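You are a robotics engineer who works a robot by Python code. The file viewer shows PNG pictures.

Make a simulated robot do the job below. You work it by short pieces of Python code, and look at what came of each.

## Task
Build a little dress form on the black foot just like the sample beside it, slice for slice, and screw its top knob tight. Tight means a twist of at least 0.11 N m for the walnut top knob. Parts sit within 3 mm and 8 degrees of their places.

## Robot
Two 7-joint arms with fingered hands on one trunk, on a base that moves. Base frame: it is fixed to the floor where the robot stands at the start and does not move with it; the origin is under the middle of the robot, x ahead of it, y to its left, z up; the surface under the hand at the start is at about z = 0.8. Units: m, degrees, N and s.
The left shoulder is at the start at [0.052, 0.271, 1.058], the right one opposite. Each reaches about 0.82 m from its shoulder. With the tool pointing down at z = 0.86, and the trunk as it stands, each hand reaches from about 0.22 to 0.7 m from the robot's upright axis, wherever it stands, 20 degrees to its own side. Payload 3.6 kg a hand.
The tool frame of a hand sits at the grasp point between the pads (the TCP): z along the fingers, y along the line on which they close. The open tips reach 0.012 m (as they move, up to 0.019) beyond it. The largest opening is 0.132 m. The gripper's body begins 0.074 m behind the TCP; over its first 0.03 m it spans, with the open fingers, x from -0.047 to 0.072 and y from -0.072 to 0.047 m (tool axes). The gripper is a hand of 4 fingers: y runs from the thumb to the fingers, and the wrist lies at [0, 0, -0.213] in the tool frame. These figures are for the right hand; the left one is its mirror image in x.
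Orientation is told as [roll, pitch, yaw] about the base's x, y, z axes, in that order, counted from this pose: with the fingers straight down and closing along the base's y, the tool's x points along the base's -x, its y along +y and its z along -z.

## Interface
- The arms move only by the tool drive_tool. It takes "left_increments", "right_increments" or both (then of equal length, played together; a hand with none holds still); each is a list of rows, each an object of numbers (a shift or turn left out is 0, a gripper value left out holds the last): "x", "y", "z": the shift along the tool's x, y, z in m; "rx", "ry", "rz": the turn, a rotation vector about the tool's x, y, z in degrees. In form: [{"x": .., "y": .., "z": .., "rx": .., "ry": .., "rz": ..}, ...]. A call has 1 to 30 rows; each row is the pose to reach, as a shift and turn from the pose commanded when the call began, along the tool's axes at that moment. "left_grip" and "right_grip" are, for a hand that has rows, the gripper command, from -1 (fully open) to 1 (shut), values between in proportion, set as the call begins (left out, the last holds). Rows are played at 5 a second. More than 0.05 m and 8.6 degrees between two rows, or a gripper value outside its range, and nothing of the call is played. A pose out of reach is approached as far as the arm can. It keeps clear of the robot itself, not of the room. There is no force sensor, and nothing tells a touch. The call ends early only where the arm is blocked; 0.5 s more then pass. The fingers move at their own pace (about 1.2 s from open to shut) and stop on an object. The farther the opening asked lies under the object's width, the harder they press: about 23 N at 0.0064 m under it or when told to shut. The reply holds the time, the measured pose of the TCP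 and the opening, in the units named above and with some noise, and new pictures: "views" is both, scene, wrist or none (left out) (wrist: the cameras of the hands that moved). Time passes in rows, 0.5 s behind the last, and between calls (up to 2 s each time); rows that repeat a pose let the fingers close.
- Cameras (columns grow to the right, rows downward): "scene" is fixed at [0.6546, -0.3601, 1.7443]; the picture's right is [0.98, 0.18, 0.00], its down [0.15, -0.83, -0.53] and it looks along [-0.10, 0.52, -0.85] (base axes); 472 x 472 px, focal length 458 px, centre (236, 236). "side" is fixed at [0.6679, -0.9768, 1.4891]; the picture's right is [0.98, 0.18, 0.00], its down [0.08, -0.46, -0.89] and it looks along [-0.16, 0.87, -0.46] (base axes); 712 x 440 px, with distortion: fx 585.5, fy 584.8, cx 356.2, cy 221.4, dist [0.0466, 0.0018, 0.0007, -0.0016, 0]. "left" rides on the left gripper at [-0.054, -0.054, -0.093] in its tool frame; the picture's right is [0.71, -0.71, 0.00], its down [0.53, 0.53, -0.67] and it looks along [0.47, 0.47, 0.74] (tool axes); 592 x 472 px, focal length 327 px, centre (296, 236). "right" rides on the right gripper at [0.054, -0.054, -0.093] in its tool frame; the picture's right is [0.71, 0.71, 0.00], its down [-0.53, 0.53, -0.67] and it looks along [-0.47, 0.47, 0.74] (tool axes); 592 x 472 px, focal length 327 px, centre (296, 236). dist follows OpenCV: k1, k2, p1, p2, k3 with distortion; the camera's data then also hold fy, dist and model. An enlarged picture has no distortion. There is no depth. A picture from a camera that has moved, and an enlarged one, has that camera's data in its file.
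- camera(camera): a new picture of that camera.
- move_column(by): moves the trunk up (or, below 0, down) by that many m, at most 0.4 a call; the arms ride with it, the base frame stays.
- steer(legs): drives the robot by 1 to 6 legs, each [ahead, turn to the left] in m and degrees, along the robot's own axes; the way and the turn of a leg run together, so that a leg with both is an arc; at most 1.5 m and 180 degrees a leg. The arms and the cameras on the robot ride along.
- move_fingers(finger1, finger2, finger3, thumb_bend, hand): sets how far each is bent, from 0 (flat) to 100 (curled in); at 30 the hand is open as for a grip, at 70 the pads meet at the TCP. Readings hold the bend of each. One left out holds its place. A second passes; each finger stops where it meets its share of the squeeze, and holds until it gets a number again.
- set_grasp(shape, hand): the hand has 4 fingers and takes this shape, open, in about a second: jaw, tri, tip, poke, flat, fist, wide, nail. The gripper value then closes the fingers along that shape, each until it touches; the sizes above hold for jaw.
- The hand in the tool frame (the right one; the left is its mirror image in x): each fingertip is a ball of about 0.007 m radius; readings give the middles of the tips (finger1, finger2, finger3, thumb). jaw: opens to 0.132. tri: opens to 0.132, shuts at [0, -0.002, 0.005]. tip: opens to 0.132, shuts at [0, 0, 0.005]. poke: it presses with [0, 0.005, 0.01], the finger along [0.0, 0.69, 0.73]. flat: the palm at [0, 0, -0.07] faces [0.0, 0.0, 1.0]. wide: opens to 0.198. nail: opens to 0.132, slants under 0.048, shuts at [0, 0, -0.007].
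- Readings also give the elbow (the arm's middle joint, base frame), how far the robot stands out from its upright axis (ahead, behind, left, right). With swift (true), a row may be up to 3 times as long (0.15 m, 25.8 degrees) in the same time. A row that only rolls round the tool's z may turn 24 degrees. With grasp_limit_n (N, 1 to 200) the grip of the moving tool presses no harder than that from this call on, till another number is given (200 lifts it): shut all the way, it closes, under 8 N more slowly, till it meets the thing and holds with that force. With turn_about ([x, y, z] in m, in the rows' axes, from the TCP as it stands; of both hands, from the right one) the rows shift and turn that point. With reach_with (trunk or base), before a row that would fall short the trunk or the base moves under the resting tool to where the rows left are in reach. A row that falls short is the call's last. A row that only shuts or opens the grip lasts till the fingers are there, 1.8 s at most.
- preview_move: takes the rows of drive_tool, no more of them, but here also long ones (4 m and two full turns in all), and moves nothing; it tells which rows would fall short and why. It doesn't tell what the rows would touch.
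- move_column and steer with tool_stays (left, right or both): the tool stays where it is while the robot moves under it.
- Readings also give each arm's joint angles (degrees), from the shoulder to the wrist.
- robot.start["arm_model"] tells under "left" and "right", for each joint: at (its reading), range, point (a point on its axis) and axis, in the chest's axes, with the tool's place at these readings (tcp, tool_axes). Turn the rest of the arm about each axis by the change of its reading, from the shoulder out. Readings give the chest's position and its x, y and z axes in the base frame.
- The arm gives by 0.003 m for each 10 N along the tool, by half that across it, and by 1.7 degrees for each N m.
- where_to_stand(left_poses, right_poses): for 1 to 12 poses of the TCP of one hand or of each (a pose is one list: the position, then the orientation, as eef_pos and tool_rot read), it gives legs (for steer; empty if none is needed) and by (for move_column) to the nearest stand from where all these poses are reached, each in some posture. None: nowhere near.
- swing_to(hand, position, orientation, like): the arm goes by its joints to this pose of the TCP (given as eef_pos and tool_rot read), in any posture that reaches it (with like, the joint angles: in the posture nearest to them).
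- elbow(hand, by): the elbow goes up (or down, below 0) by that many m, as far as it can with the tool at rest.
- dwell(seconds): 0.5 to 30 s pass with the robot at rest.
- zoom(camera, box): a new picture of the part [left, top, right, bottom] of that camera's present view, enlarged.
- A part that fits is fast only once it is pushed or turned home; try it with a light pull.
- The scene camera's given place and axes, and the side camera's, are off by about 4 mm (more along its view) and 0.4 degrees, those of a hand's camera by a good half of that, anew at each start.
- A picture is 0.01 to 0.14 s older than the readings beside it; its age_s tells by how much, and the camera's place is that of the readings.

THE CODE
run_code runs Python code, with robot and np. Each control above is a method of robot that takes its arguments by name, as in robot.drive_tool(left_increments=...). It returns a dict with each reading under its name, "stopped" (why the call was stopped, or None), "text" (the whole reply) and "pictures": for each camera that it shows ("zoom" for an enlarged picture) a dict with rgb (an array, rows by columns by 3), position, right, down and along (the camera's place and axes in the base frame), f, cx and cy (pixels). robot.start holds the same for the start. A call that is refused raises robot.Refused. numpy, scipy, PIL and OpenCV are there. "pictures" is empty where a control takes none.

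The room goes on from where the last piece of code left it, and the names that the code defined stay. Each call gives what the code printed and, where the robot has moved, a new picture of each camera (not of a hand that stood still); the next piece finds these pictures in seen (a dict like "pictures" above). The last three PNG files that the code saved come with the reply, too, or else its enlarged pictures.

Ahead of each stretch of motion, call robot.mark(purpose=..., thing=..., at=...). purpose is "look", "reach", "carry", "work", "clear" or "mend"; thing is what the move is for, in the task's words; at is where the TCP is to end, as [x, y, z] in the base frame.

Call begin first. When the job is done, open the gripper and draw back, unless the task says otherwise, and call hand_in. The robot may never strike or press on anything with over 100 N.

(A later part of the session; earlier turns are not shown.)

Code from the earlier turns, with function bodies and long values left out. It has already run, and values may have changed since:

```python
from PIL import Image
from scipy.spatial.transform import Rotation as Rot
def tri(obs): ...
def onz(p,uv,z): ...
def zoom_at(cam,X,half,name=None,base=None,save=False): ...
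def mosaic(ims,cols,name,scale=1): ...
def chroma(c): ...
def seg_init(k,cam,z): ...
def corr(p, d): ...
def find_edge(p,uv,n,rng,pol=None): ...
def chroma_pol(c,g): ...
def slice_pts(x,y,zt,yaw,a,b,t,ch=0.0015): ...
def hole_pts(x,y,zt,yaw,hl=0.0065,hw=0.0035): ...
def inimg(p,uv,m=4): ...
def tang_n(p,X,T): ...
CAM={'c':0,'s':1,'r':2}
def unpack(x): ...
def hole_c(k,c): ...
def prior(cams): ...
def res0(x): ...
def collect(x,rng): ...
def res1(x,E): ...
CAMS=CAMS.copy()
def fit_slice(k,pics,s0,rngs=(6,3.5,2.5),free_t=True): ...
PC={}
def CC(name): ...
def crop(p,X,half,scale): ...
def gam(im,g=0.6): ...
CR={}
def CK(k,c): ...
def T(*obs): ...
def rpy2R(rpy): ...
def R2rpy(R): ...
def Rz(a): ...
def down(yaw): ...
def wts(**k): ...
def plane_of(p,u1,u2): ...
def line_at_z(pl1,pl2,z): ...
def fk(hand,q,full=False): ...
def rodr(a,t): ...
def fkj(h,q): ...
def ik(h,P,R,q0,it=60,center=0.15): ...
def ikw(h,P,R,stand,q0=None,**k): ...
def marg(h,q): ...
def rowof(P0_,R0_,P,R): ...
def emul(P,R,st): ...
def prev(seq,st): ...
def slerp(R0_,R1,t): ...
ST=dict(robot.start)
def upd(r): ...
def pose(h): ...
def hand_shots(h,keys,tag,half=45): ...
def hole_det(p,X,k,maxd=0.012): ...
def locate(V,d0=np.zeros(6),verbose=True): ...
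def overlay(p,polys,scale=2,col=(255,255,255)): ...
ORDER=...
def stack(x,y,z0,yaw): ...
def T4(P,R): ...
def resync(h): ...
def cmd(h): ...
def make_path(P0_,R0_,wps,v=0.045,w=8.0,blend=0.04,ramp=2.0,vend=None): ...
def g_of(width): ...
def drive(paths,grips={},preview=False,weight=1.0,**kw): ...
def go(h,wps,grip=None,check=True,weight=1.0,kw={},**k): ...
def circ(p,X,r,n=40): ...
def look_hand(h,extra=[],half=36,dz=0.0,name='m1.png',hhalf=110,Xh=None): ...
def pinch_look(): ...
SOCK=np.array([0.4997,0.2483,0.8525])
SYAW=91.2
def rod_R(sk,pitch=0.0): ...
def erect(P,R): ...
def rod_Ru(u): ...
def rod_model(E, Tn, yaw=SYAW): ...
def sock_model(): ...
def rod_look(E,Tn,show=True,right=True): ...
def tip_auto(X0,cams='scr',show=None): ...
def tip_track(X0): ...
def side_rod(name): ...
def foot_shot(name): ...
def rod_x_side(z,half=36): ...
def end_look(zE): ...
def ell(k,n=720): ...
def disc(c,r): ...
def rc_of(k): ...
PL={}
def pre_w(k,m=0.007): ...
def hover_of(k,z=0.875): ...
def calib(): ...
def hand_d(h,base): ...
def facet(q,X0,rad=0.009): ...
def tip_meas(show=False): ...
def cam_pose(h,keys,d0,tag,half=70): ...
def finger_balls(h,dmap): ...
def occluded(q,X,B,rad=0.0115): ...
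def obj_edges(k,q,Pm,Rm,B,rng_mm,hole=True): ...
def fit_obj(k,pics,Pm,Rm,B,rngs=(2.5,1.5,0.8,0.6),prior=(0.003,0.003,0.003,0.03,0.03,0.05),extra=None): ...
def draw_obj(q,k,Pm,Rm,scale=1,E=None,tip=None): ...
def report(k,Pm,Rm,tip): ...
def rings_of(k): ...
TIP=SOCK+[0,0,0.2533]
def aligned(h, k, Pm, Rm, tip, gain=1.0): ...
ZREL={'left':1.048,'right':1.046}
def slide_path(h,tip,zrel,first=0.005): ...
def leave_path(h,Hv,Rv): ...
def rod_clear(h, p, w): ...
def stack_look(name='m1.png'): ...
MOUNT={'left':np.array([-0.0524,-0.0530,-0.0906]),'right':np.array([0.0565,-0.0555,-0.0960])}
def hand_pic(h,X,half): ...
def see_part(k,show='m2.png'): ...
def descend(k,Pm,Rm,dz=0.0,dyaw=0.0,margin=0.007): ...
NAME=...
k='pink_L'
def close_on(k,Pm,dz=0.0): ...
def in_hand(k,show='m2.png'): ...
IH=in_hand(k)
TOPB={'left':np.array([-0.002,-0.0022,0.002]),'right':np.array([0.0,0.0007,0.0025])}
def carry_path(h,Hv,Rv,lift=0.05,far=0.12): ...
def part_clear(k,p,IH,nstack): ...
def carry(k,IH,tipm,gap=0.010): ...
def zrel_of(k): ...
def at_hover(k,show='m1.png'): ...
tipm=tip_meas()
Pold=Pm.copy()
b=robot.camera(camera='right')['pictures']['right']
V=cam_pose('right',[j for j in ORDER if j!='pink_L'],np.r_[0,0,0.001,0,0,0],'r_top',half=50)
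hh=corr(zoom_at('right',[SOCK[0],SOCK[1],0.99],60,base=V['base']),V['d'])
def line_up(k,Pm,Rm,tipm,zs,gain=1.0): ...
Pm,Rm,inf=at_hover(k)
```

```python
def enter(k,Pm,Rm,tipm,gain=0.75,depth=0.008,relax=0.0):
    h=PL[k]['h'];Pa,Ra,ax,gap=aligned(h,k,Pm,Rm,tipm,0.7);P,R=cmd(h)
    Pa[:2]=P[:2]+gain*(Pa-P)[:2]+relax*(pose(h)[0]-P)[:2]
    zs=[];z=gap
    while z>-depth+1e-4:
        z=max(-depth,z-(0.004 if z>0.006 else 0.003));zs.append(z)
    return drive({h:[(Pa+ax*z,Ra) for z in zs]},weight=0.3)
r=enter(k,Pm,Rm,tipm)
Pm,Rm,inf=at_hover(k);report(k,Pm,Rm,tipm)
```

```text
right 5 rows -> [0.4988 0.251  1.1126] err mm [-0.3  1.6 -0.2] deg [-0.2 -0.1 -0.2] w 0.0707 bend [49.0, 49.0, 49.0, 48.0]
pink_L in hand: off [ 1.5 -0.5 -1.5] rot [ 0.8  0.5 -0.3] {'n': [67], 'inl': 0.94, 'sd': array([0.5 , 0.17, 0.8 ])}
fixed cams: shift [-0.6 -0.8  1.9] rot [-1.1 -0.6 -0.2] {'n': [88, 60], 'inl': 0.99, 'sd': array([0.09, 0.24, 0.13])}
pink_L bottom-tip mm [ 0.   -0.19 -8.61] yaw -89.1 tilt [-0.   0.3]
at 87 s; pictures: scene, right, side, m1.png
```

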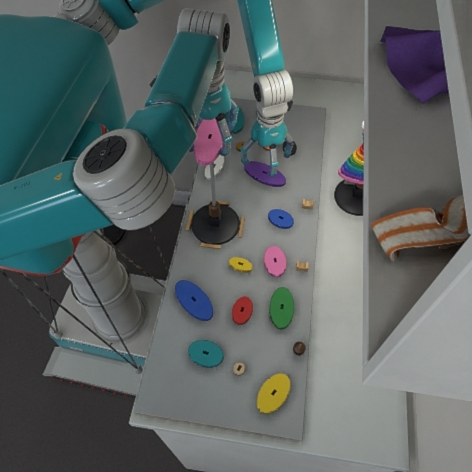

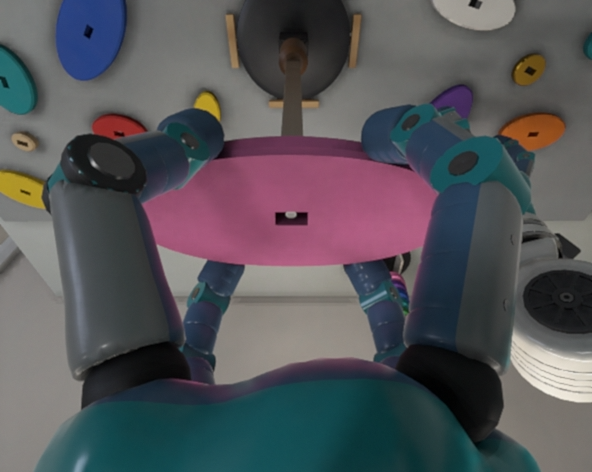

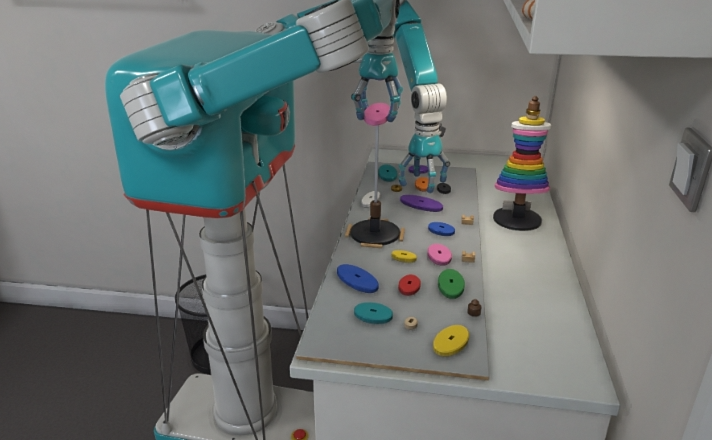

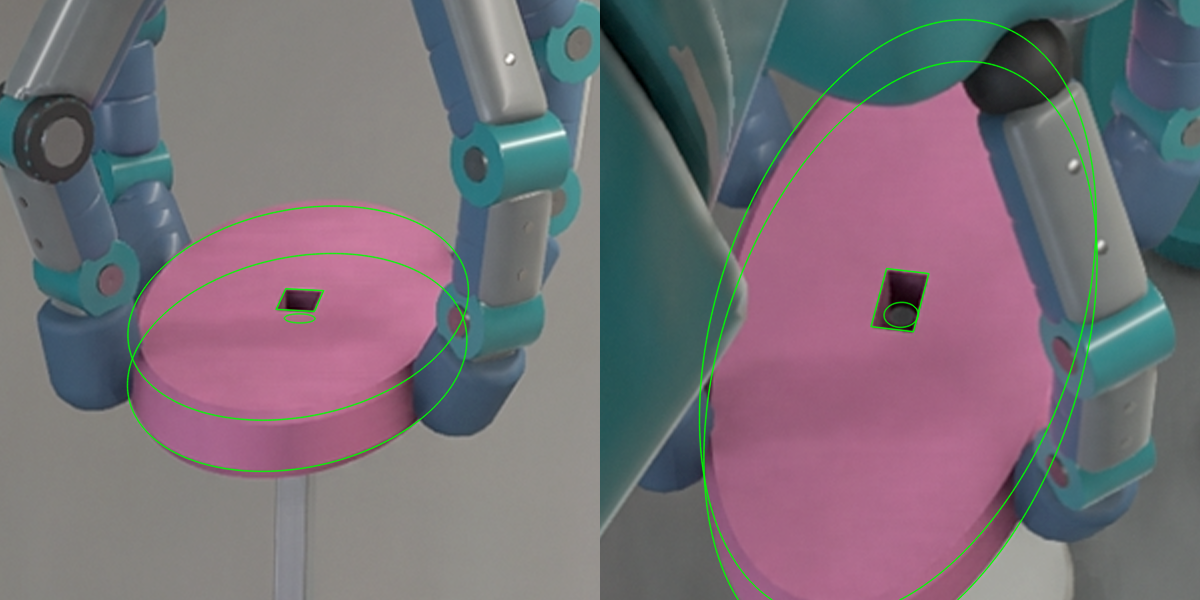

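```python
def slide(k,tipm):
    h=PL[k]['h'];p=slide_path(h,tipm,zrel_of(k));r=drive({h:p},weight=0.3)
    err=pose(h)[0][2]-p[-1][0][2];IH=in_hand(k,None);dz=IH[0][2]-(0.0133-rings_of(k)[1])
    ok=err<0.0028 and abs(dz)<0.0045 and not r.get('stopped');print('slide ok',ok,round(err*1000,1),round(dz*1000,1));return ok
def next_of(k):
    h=PL[k]['h'];return next((j for j in ORDER[ORDER.index(k)+1:] if PL[j]['h']==h),None)
def release(k,Hv=None,Rv=None,w=None):
    h=PL[k]['h'];n=next_of(k)
    if Hv is None: Hv,Rv=hover_of(n,0.885);w=pre_w(n)
    w=max(w,pre_w(k,0.008));p=leave_path(h,Hv,Rv);c=rod_clear(h,p[2:],w);sc=stack_clear(h,p[4:],w,ORDER.index(k)+1);print('rod clearance',c,'stack',sc)
    if c<5 or sc<4 or 'every row' not in drive({h:p},preview=True): raise RuntimeError('path')
    robot.mark(purpose='clear',thing=NAME[k],at=list(map(float,Hv)))
    return drive({h:p},{h:g_of(w)})
def hand_pts(h,w):
    r=w/2+0.0072;pts=[]
    for a in range(4):
        d=np.array([np.cos(a*np.pi/2),np.sin(a*np.pi/2),0]);pts+=[d*r+[0,0,0.007],d*(r+0.016)+[0,0,-0.008],d*(0.5*r+0.037)+[0,0,-0.036],d*0.04+[0,0,-0.075]]
    pts.append([0.062 if h=='right' else -0.062,-0.062,-0.1]);return np.array(pts)
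def stack_clear(h,p,w,n):
    ob=np.concatenate([SOCK+[0,0,0.04+0.012*(i+1)]+rings_of(j)[0][240:480:6]@Rz(SYAW).T for i,j in enumerate(ORDER[:n])]);pts=hand_pts(h,w)
    return round(1000*min(np.linalg.norm((a+pts@b.T)[:,None]-ob[None],axis=-1).min() for a,b in p)-10)
def check_stack(n,name='m1.png'):
    X=SOCK+[0,0,0.04+0.006*n];half=max(45,(0.012*n+0.11)*585/1.35/2)
    q=corr(zoom_at('side',X,half),CAMS[1]);qc=corr(zoom_at('scene',X,half+5),CAMS[0]);j=ORDER[n-1];t=rings_of(j)[1]
    P0_=SOCK+[0,0,0.04+0.012*(n-1)+t];P0_[:2]+=(tipm-TIP)[:2]*(P0_[2]-0.83)/0.275
    zoom_at('side',P0_,36,'s_h');zoom_at('scene',P0_,39,'c_h')
    Pm,Rm,inf=fit_obj(j,[CC('s_h'),CC('c_h')],P0_,Rz(SYAW),np.array([[0,0,9.]]),rngs=(2.0,1.2,0.7))
    print('top of stack',j,'off',((Pm-P0_)*1000).round(1),'yaw',round((np.degrees(np.arctan2(Rm[1,0],Rm[0,0]))-SYAW+90)%180-90,1),'tilt',np.degrees(Rm[:2,2]).round(1),'inl',inf['inl'])
    mosaic([q['rgb'],qc['rgb']],2,name);return Pm-P0_
if slide(k,tipm):
    r=release(k);tipm=tip_meas();check_stack(1)
```

```text
right 8 rows -> [0.4977 0.248  1.047 ] err mm [-1.4 -0.8  1. ] deg [-0.2 -0.1 -0.2] w 0.0707 bend [49.0, 49.0, 49.0, 48.0]
pink_L in hand: off [ 2.7 -0.4 -4.2] rot [ 0.2 -2.9 -0.3] {'n': [63], 'inl': 0.87, 'sd': array([0.53, 0.29, 0.87])}
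slide ok True 1.0 4.2
rod clearance 30 stack 65
preview 15 rows: every row is in reach
right 15 rows -> [0.4934 0.0376 0.8856] err mm [-0.3 -2.1  0.6] deg [ 0.  -0.1 -0.1] w 0.0926 bend [42.0, 42.0, 42.0, 42.0]
tip off [0.6  0.95 0.  ] tri [ 0.56  1.04 -0.15] [0.0, 0.0] areas [26, 22]
top of stack pink_L off [ 0.4 -0.2 -0.1] yaw -0.3 tilt [-1.8 -0.1] inl 0.91
at 93 s; pictures: scene, right, side, m1.png
```

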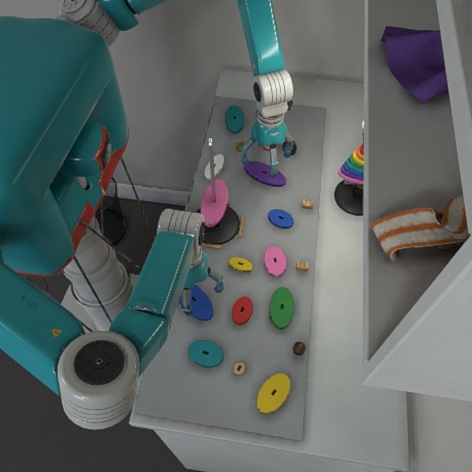

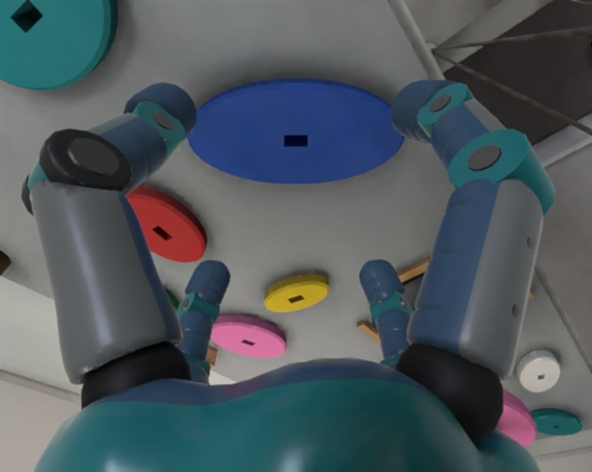

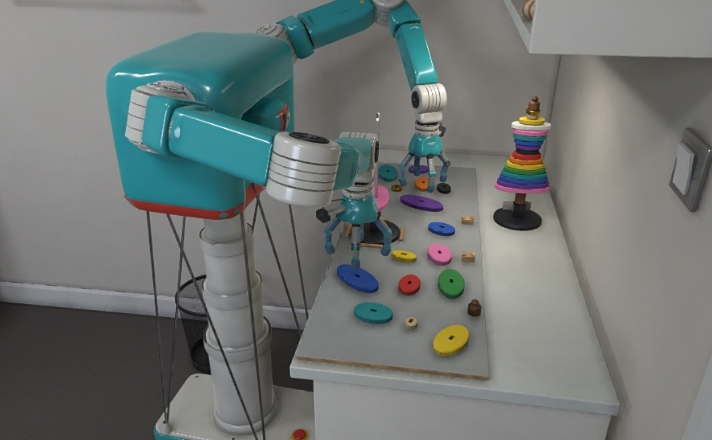

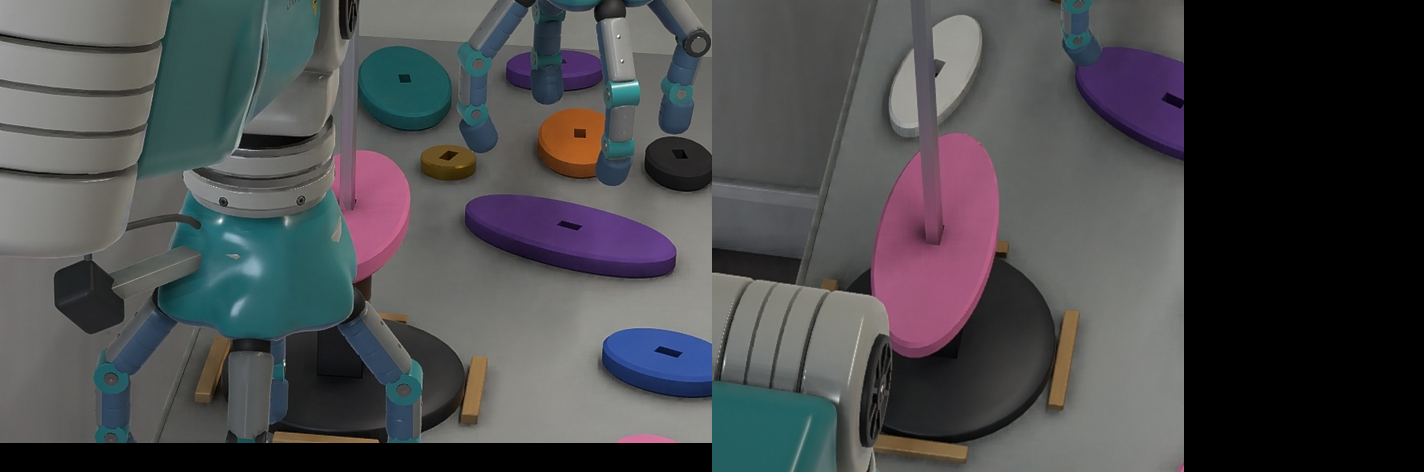

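```python
def carry(k,IH,tipm,gap=0.007):
    h=PL[k]['h'];t=rings_of(k)[1];Rv=down(PL[k]['py']);Ro=Rv@IH[1]
    dy=(SYAW-np.degrees(np.arctan2(Ro[1,0],Ro[0,0]))+90)%180-90;Rv=Rz(dy)@Rv
    lat=IH[0].copy();lat[2]=0.0133-t
    Hv=tipm+[0,0,gap]+TOPB[h]-Rv@(lat+[0,0,t])
    p=carry_path(h,Hv+[0,0,0.011],Rv,far=PC[k][4]+0.05)+[(Hv+[0,0,z],Rv) for z in(0.006,0.002,0)]
    c=part_clear(k,p[:-3],IH,ORDER.index(k));rc=rod_clear(h,p[:-5],2*PL[k]['rc']-0.0144);sc=stack_clear(h,p[:-3],2*PL[k]['rc']-0.0144,ORDER.index(k));print('part clearance',c,'hand',rc,'stack',sc)
    if c<8 or rc<5 or sc<5 or 'every row' not in drive({h:p},preview=True): raise RuntimeError('path')
    robot.mark(purpose='carry',thing=NAME[k]+' onto the rod',at=list(map(float,np.r_[Hv[:2],zrel_of(k)])))
    return drive({h:p})
def fetch(k,margin=0.007,dyaw=0.0,dz=0.0):
    global Pm,Rm,inf,IH,tipm
    h=PL[k]['h'];Pm,Rm,inf=see_part(k)
    assert inf['inl']>0.8 and sum(inf['n'])>30
    descend(k,Pm,Rm,margin=margin,dyaw=dyaw,dz=dz);Pm,Rm,inf=see_part(k);d=pose(h)[0]-Pm;print('tcp-top',(d*1000).round(1))
    assert inf['inl']>0.75 and np.abs(d[:2]).max()<0.005
    close_on(k,Pm,dz);IH=in_hand(k);w=ST[h+'_grip_width'];w0=2*PL[k]['rc']-0.0144;print('width',w,round(w0,4))
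    assert -0.009<w-w0<0.0015 and np.abs(IH[0][:2]).max()<0.004
    tipm=tip_meas();carry(k,IH,tipm)
    Pm,Rm,inf=at_hover(k);report(k,Pm,Rm,tipm)
k='purple_L';fetch(k)
```

```text
purple_L seen-map [-3.3 -1.2  0.4] yaw diff -0.1 {'n': [99], 'inl': 1.0, 'sd': array([0.16, 0.16, 0.32])} True
left 5 rows -> [0.5931 0.4253 0.8223] err mm [-0.8  1.4  0.5] deg [ 0.1  0.1 -0.3] w 0.0886 bend [43.0, 43.0, 43.0, 44.0]
purple_L seen-map [-2.2 -0.4 -0.1] yaw diff -0.3 {'n': [100], 'inl': 0.94, 'sd': array([0.19, 0.15, 0.28])} False
tcp-top [-1.   1.3  1.6]
left 3 rows -> [0.5938 0.4257 0.8223] err mm [-0.7  2.5  0.6] deg [ 0.1  0.  -0.2] w 0.073 bend [48.0, 48.0, 48.0, 48.0]
purple_L in hand: off [-0.6 -1.8 -0.5] rot [ 0.5  0.4 -0.2] {'n': [77], 'inl': 0.96, 'sd': array([0.3 , 0.33, 0.52])}
width 0.073 0.075
tip off [0.61 0.94 0.  ] tri [ 0.58  1.04 -0.15] [0.0, 0.0] areas [27, 22]
part clearance 20 hand 16 stack 80
preview 16 rows: every row is in reach
left 16 rows -> [0.5007 0.2488 1.1281] err mm [0.5 1.6 0. ] deg [-0.2  0.1  0.2] w 0.0702 bend [49.0, 49.0, 49.0, 48.0]
purple_L in hand: off [-1.3 -0.5  0.8] rot [ 0.9 -0.4 -1. ] {'n': [73], 'inl': 1.0, 'sd': array([0.46, 0.19, 0.67])}
fixed cams: shift [ 0.6 -3.  -1.2] rot [-1.3  0.6  1. ] {'n': [89, 69], 'inl': 0.99, 'sd': array([0.09, 0.23, 0.12])}
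purple_L bottom-tip mm [ 1.72 -1.81  6.63] yaw 91.5 tilt [0.3 0.5]
at 99 s; pictures: scene, left, side, m2.png, m1.png
```

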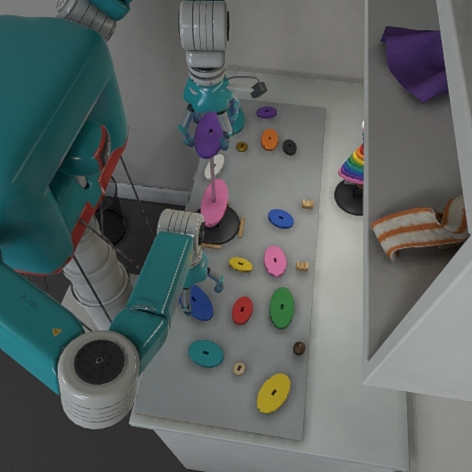

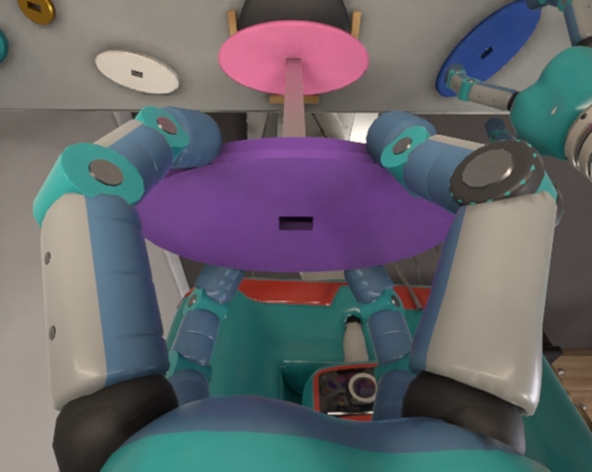

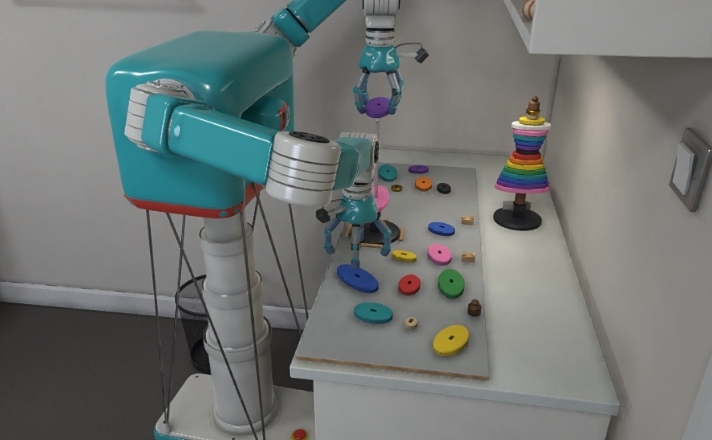

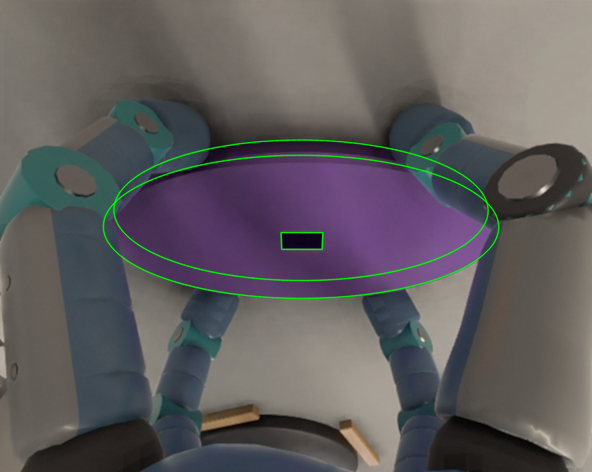

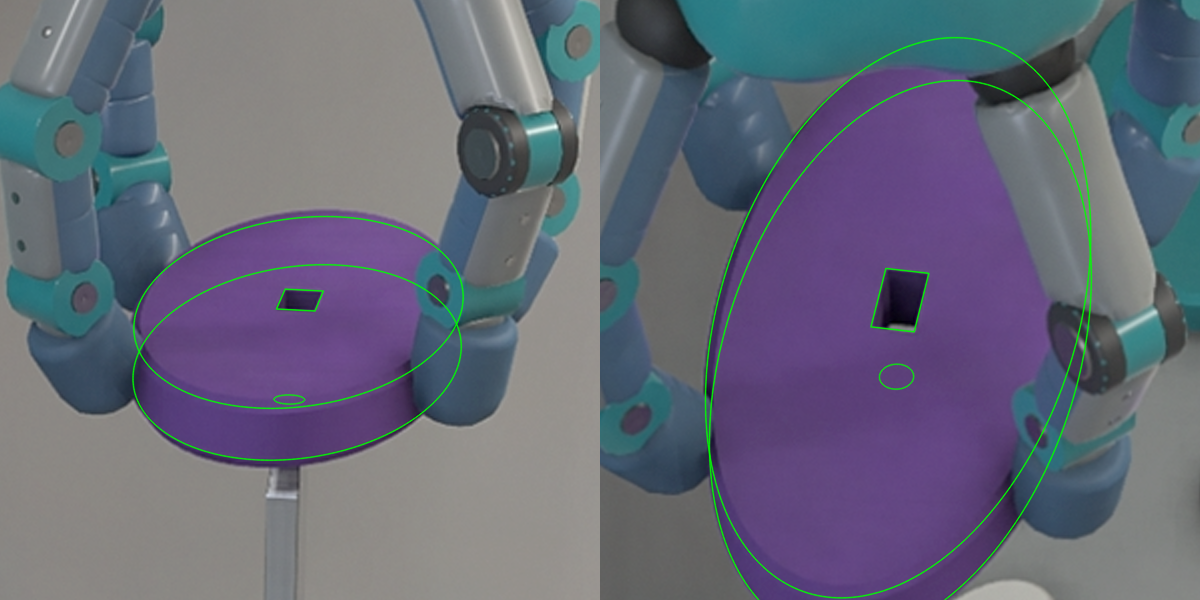

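```python
HIST=[]
def place(k,gain=0.9,**rel):
    global Pm,Rm,inf,tipm
    h=PL[k]['h'];t=rings_of(k)[1];off=Pm-Rm[:,2]*t-tipm
    assert inf['inl']>0.8
    enter(k,Pm,Rm,tipm,gain=gain)
    Pm,Rm,inf=at_hover(k,'m2.png');bot=report(k,Pm,Rm,tipm);HIST.append((k,h,(off*1000).round(1),((bot-tipm)*1000).round(1)))
    TOPB[h]-=0.6*(off-[0,0,0.007])
    assert bot[2]-tipm[2]<-0.0055 and np.degrees(np.abs(Rm[:2,2]).max())<3.5,'not entered'
    assert slide(k,tipm)
    release(k,**rel);tipm=tip_meas();check_stack(ORDER.index(k)+1)
place(k)
```

```text
left 5 rows -> [0.5013 0.2501 1.1117] err mm [ 2.4  0.5 -1.9] deg [0.3 0.  0.3] w 0.0702 bend [49.0, 49.0, 49.0, 48.0]
purple_L in hand: off [-1.1 -0.4  0.4] rot [ 0.6 -0.2 -1. ] {'n': [73], 'inl': 0.99, 'sd': array([0.41, 0.17, 0.59])}
fixed cams: shift [-0.3 -2.6  0.7] rot [-0.9  0.3  1. ] {'n': [88, 65], 'inl': 1.0, 'sd': array([0.08, 0.22, 0.13])}
purple_L bottom-tip mm [ 1.6   0.15 -8.34] yaw 91.4 tilt [ 0.  -0.1]
left 8 rows -> [0.4996 0.2478 1.0483] err mm [ 0.9 -1.   0.3] deg [0.3 0.  0.3] w 0.0702 bend [49.0, 50.0, 49.0, 48.0]
purple_L in hand: off [-1.  -0.4  0.4] rot [-0.2 -0.   0.9] {'n': [66], 'inl': 0.94, 'sd': array([0.36, 0.14, 0.57])}
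slide ok True 0.3 -0.4
rod clearance 32 stack 168
preview 17 rows: every row is in reach
left 17 rows -> [0.4797 0.6114 0.8837] err mm [-4.1 -0.2 -1.3] deg [ 0.2  0.1 -0.2] w 0.0907 bend [42.0, 43.0, 42.0, 43.0]
tip off [1.05 0.53 0.  ] tri [1.13 0.36 0.15] [0.1, 0.1] areas [25, 22]
top of stack purple_L off [ 0.3 -0.3 -0.1] yaw 0.6 tilt [ 0.2 -0.1] inl 0.94
at 107 s; pictures: scene, left, side, m2.png, m1.png
```

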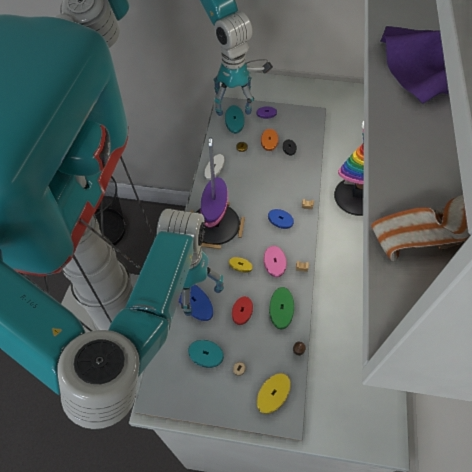

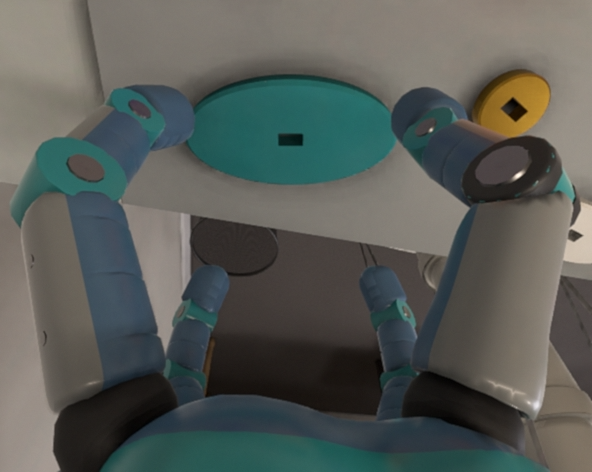

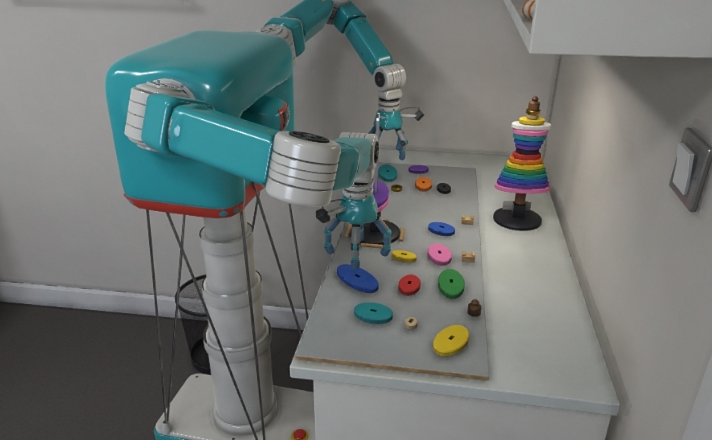

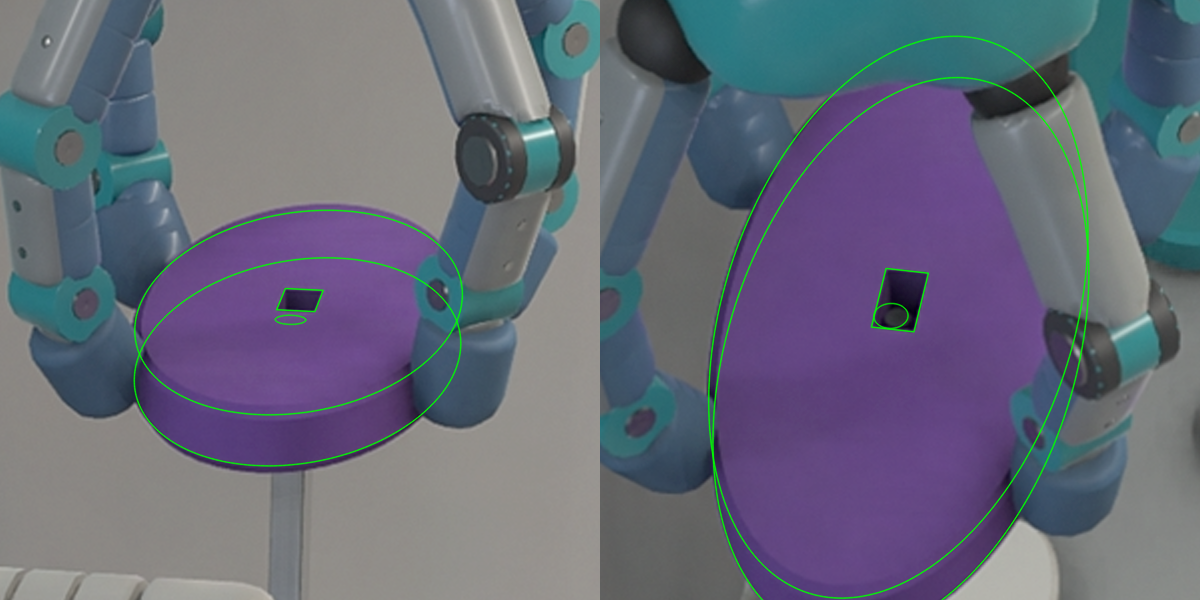

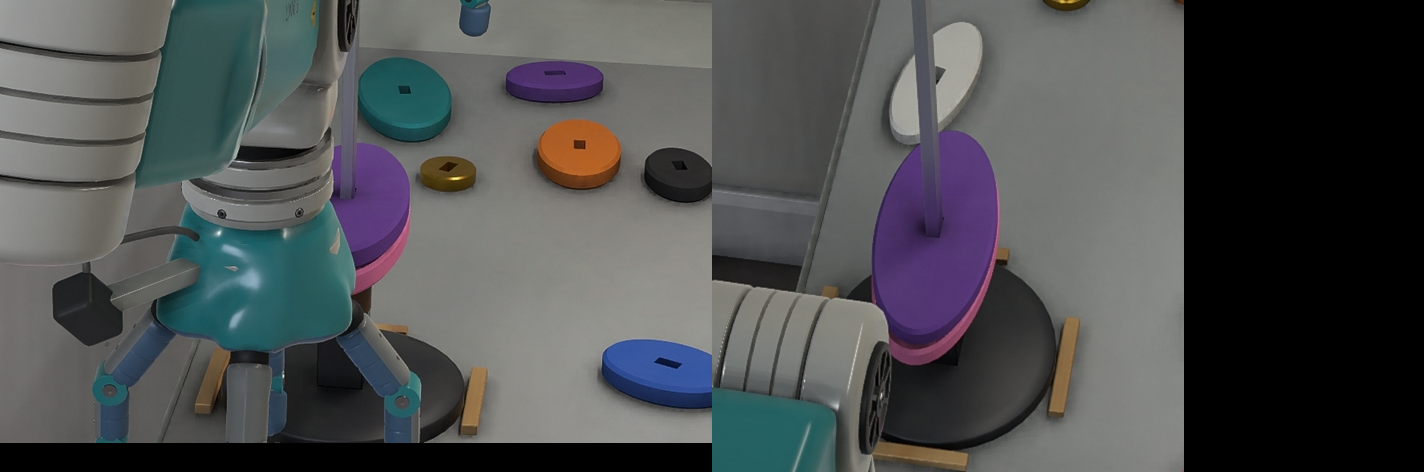

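```python
k='blue_L';fetch(k)
```

```text
blue_L seen-map [-1.1 -0.  -2.1] yaw diff -0.1 {'n': [105], 'inl': 1.0, 'sd': array([0.15, 0.15, 0.33])} True
right 5 rows -> [0.4925 0.0412 0.8223] err mm [0.  2.6 2. ] deg [-0.2  0.1  0.1] w 0.0875 bend [44.0, 44.0, 44.0, 44.0]
blue_L seen-map [-1.9  1.1 -0.3] yaw diff 0.0 {'n': [92], 'inl': 0.93, 'sd': array([0.14, 0.17, 0.24])} True
tcp-top [1.  1.3 1.5]
right 3 rows -> [0.4914 0.0392 0.8209] err mm [-0.3  1.1  0.3] deg [-0.1  0.1  0.1] w 0.0699 bend [49.0, 48.0, 48.0, 49.0]
blue_L in hand: off [-0.1  0.3 -0.8] rot [-0.4  0.3 -0.2] {'n': [70], 'inl': 0.97, 'sd': array([0.27, 0.3 , 0.54])}
width 0.0699 0.0736
tip off [1.18 0.74 0.  ] tri None None areas [24]
part clearance 20 hand 27 stack 61
preview 16 rows: every row is in reach
right 16 rows -> [0.5033 0.2509 1.1273] err mm [ 2.6  1.4 -1.3] deg [-0.1  0.1  0.3] w 0.0673 bend [50.0, 49.0, 49.0, 50.0]
blue_L in hand: off [ 1.1  0.4 -0.7] rot [0.8 1.3 0.3] {'n': [58], 'inl': 1.0, 'sd': array([0.46, 0.23, 0.68])}
fixed cams: shift [-0.2 -0.2  1.1] rot [-1.  -1.3 -0.2] {'n': [87, 59], 'inl': 0.97, 'sd': array([0.09, 0.23, 0.13])}
blue_L bottom-tip mm [3.32 1.28 6.09] yaw 91.7 tilt [-0.   0.2]
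at 113 s; pictures: scene, right, side, m2.png, m1.png
```

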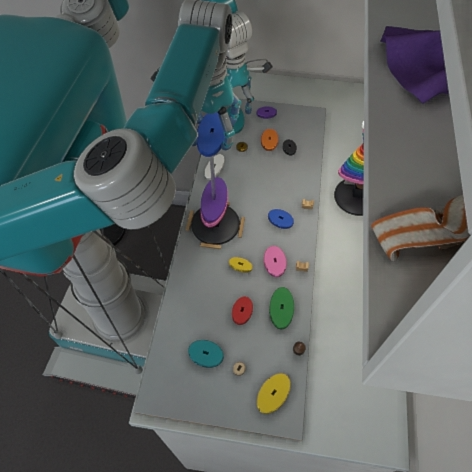

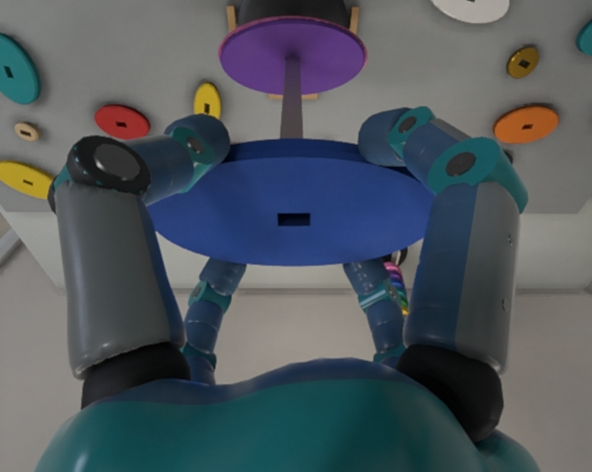

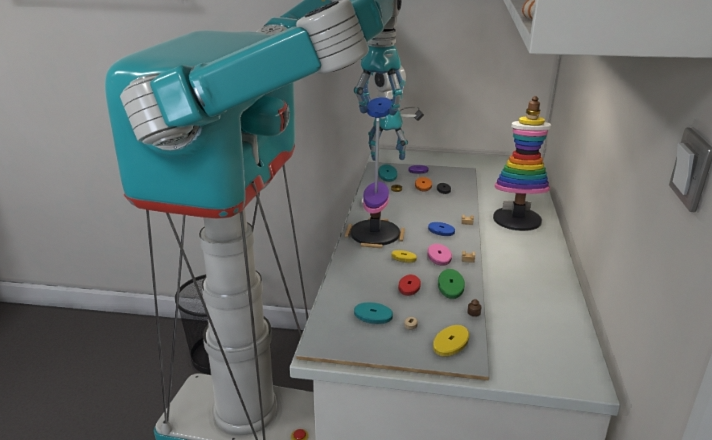

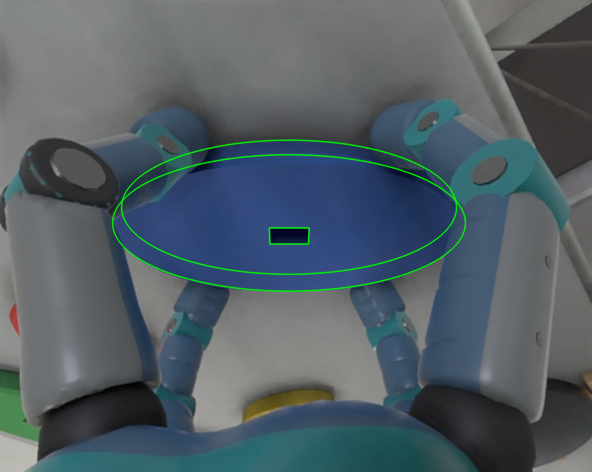

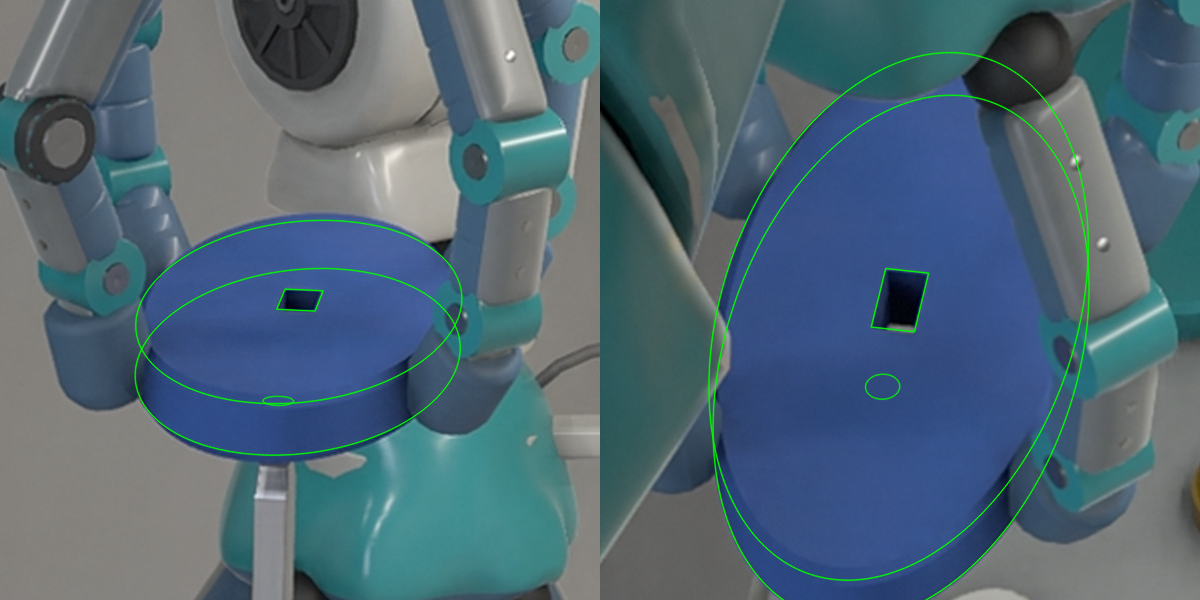

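```python
def enter(k,Pm,Rm,tipm,gain=0.9,depth=0.008,relax=0.5):
    h=PL[k]['h'];Pa,Ra,ax,gap=aligned(h,k,Pm,Rm,tipm,0.7);P,R=cmd(h)
    Pa[:2]=P[:2]+gain*(Pa-P)[:2]+relax*(pose(h)[0]-P)[:2];print('enter shift',((Pa-P)*1000).round(1))
    zs=[];z=gap
    while z>-depth+1e-4:
        z=max(-depth,z-(0.004 if z>0.008 else 0.002 if z>0.003 else 0.003));zs.append(z)
    return drive({h:[(Pa+ax*z,Ra) for z in zs]},weight=0.3)
place(k)
```

```text
enter shift [-2.3 -0.9 -6.1]
right 6 rows -> [0.4984 0.2485 1.1133] err mm [-1.3 -1.  -0.3] deg [ 0.1 -0.2 -0.1] w 0.0672 bend [50.0, 49.0, 49.0, 50.0]
blue_L in hand: off [ 1.3  0.1 -1.2] rot [-0.1  0.7  0.2] {'n': [59], 'inl': 0.98, 'sd': array([0.42, 0.16, 0.61])}
fixed cams: shift [0.5 1.2 1.5] rot [-0.4 -0.7 -0.2] {'n': [86, 55], 'inl': 0.99, 'sd': array([0.09, 0.24, 0.13])}
blue_L bottom-tip mm [-0.71  0.01 -7.98] yaw 91.1 tilt [0.1 0.4]
right 8 rows -> [0.497  0.2487 1.0461] err mm [-1.4  0.1  0.1] deg [-0.1 -0.3  0.1] w 0.0672 bend [50.0, 49.0, 49.0, 50.0]
blue_L in hand: off [ 1.3  0.2 -2. ] rot [ 0.1 -0.   0. ] {'n': [56], 'inl': 1.0, 'sd': array([0.46, 0.28, 0.67])}
slide ok True 0.1 2.0
rod clearance 17 stack 123
preview 16 rows: every row is in reach
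right 16 rows -> [0.6861 0.0547 0.8853] err mm [-1.3 -0.9  0.3] deg [-0.3  0.3 -0.2] w 0.0888 bend [43.0, 43.0, 43.0, 43.0]
tip off [-0.39  2.08  0.  ] tri [-0.22  1.84  0.15] [0.1, 0.1] areas [27, 22]
top of stack blue_L off [-0.  -1.  -0.3] yaw -0.4 tilt [-0.2  0.3] inl 0.92
at 121 s; pictures: scene, right, side, m2.png, m1.png
```

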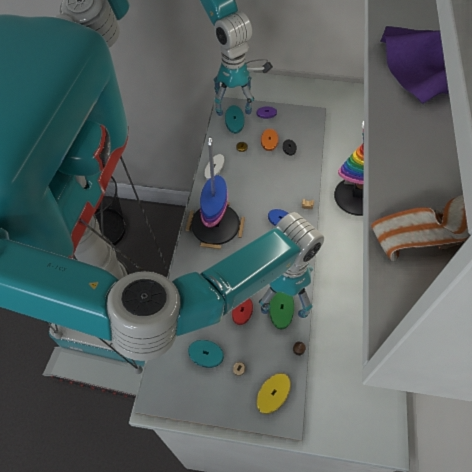

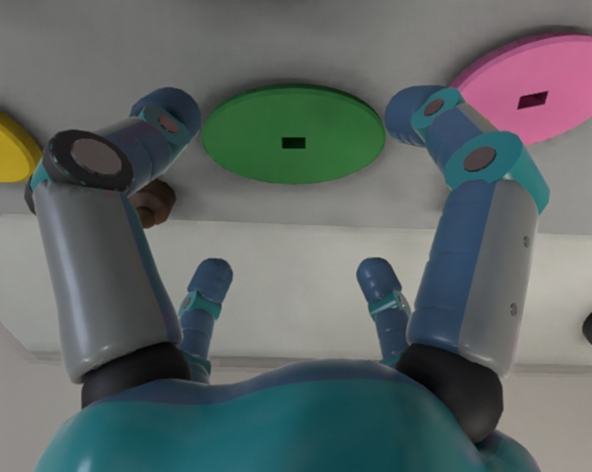

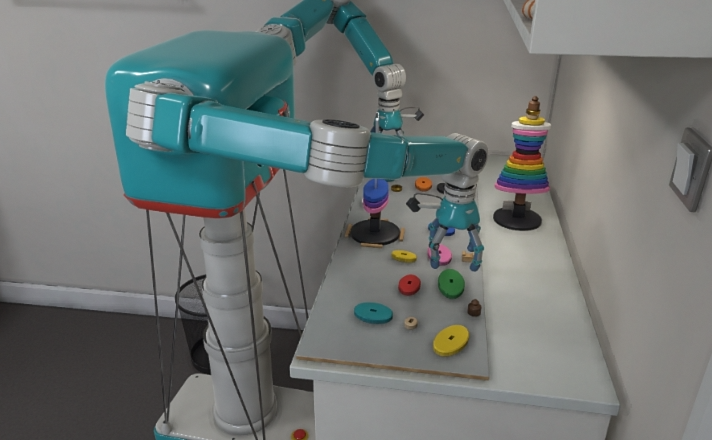

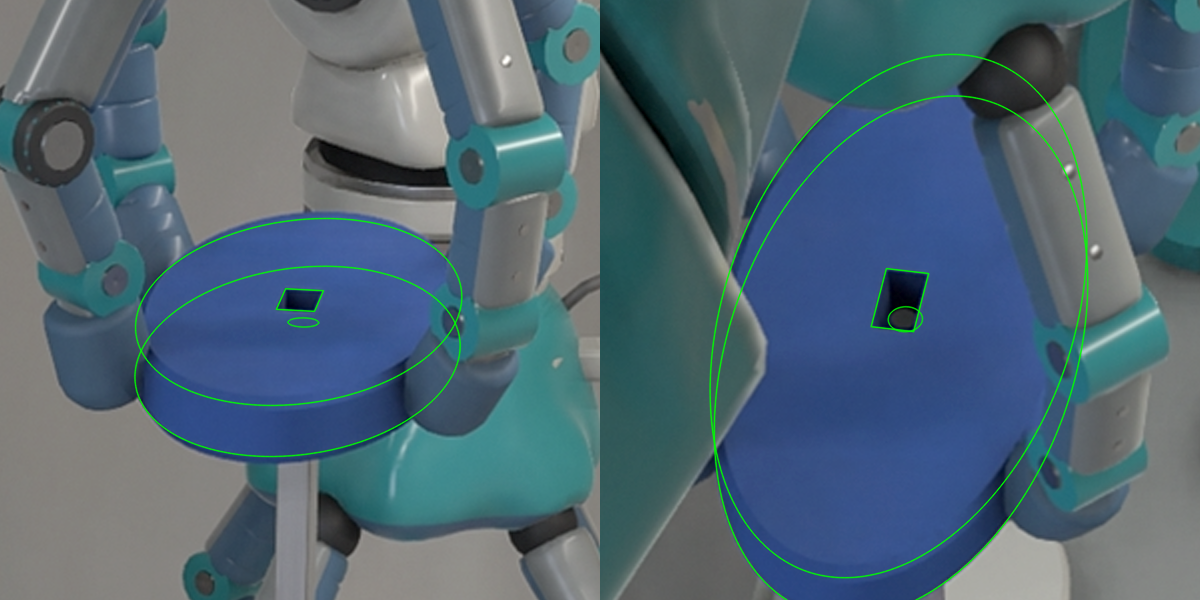

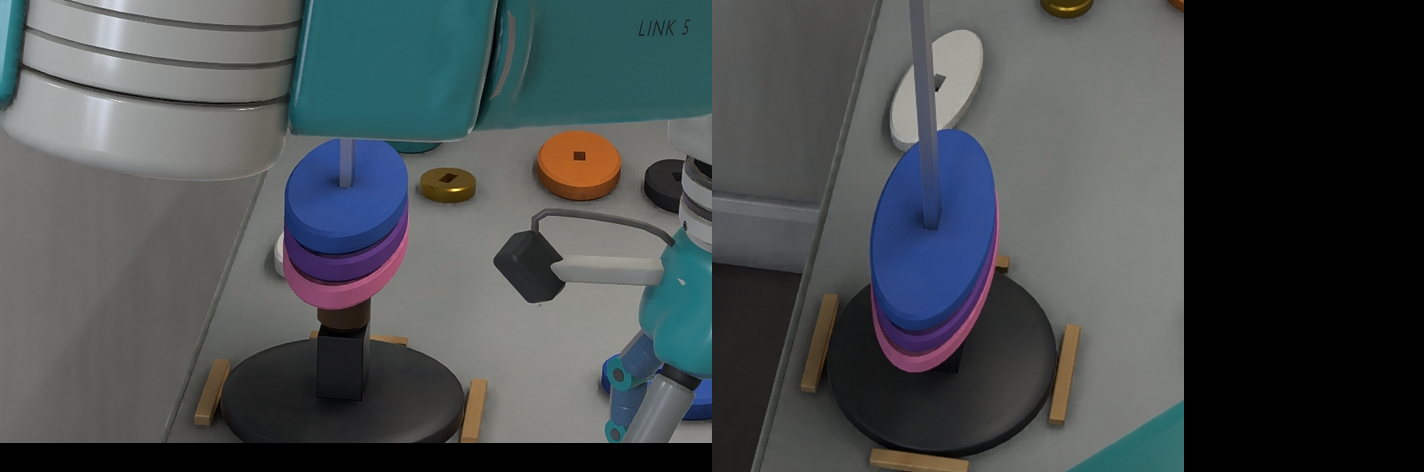

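```python
EXC={'right':np.array([-0.0010,-0.0004]),'left':np.array([0.0006,0.0001])}
def enter(k,Pm,Rm,tipm,gain=1.0,depth=0.008,relax=0.4):
    h=PL[k]['h'];Pa,Ra,ax,gap=aligned(h,k,Pm,Rm,tipm,0.7);P,R=cmd(h)
    Pa[:2]=P[:2]+gain*(Pa-P)[:2]+relax*(pose(h)[0]-P)[:2]-EXC[h];print('enter shift',((Pa-P)*1000).round(1))
    zs=[];z=gap
    while z>-depth+1e-4:
        z=max(-depth,z-(0.004 if z>0.008 else 0.002 if z>0.003 else 0.003));zs.append(z)
    return drive({h:[(Pa+ax*z,Ra) for z in zs]},weight=0.3)
def place(k,gain=1.0,**rel):
    global Pm,Rm,inf,tipm
    h=PL[k]['h'];t=rings_of(k)[1];off=Pm-Rm[:,2]*t-tipm
    assert inf['inl']>0.8
    enter(k,Pm,Rm,tipm,gain=gain)
    Pm,Rm,inf=at_hover(k,'m2.png');bot=report(k,Pm,Rm,tipm);HIST.append((k,h,(off*1000).round(1),((bot-tipm)*1000).round(1)))
    TOPB[h]-=0.5*(off-[0,0,0.007]+np.r_[EXC[h],0]);EXC[h]+=0.3*(bot-tipm)[:2]
    assert bot[2]-tipm[2]<-0.0055 and np.degrees(np.abs(Rm[:2,2]).max())<3.5,'not entered'
    assert slide(k,tipm)
    if rel.get('stay'): return
    release(k,**rel);tipm=tip_meas();check_stack(ORDER.index(k)+1)
_tm=tip_meas
def tip_meas():
    F0=TIP+Rz(SYAW)@[-0.0044,0,-0.0138];obs={};ar=[]
    for c,cam in(('s','side'),('c','scene')):
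        q=corr(zoom_at(cam,TIP,36 if c=='s' else 39),CAMS[CAM[c]]);CR[c+'T']=q;f=facet(q,F0)
        if f is not None and 17<f[1]<33: obs[c]=(q,f[0]);ar.append((c,round(f[1])))
    if 'c' not in obs: print('tip not seen, keeping',((tipm-TIP)*1000).round(2),ar);return tipm
    X,e=tri(list(obs.values())) if len(obs)==2 else (None,None)
    t=TIP+(onz(*obs['c'],F0[2])-F0)*1.05
    print('tip off',((t-TIP)*1000).round(2),'tri',None if X is None else ((X-F0)*1000).round(2),e,ar)
    assert np.abs(t-TIP).max()<0.006
    return t
k='teal_L';fetch(k)
```

```text
teal_L seen-map [-2.8  3.4 -0.2] yaw diff 0.2 {'n': [108], 'inl': 1.0, 'sd': array([0.13, 0.15, 0.35])} True
left 5 rows -> [0.4824 0.615  0.8221] err mm [ 2.5  0.7 -0. ] deg [-0.2  0.   0. ] w 0.0849 bend [45.0, 45.0, 44.0, 45.0]
teal_L seen-map [-2.5  3.9 -0.6] yaw diff 0.1 {'n': [120], 'inl': 0.93, 'sd': array([0.12, 0.13, 0.2 ])} True
tcp-top [2.4 0.3 1.9]
left 3 rows -> [0.4812 0.6135 0.8223] err mm [ 2.6 -0.7  0.7] deg [-0.2  0.   0. ] w 0.0687 bend [49.0, 49.0, 49.0, 49.0]
teal_L in hand: off [-2.9 -0.7 -1.4] rot [ 0.  -0.4  0.3] {'n': [89], 'inl': 0.98, 'sd': array([0.24, 0.15, 0.35])}
width 0.0687 0.071
tip off [-0.29  1.12  0.  ] tri [-0.23  1.    0.08] [0.0, 0.0] [('s', 27), ('c', 23)]
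part clearance 19 hand 30 stack 150
preview 18 rows: every row is in reach
left 18 rows -> [0.5016 0.2485 1.133 ] err mm [2.2 0.1 4.7] deg [-0.2 -0.1  0. ] w 0.0656 bend [50.0, 51.0, 50.0, 50.0]
teal_L in hand: off [-2.2 -0.3  0.3] rot [ 0.  -0.  -0.1] {'n': [79], 'inl': 0.99, 'sd': array([0.34, 0.14, 0.49])}
fixed cams: shift [-0.  -0.5 -1. ] rot [-0.2  0.  -0.3] {'n': [83, 68], 'inl': 0.99, 'sd': array([0.08, 0.21, 0.12])}
teal_L bottom-tip mm [ 3.   -0.64 11.06] yaw 90.5 tilt [-0.   0.3]
at 128 s; pictures: scene, left, side, m2.png, m1.png
```

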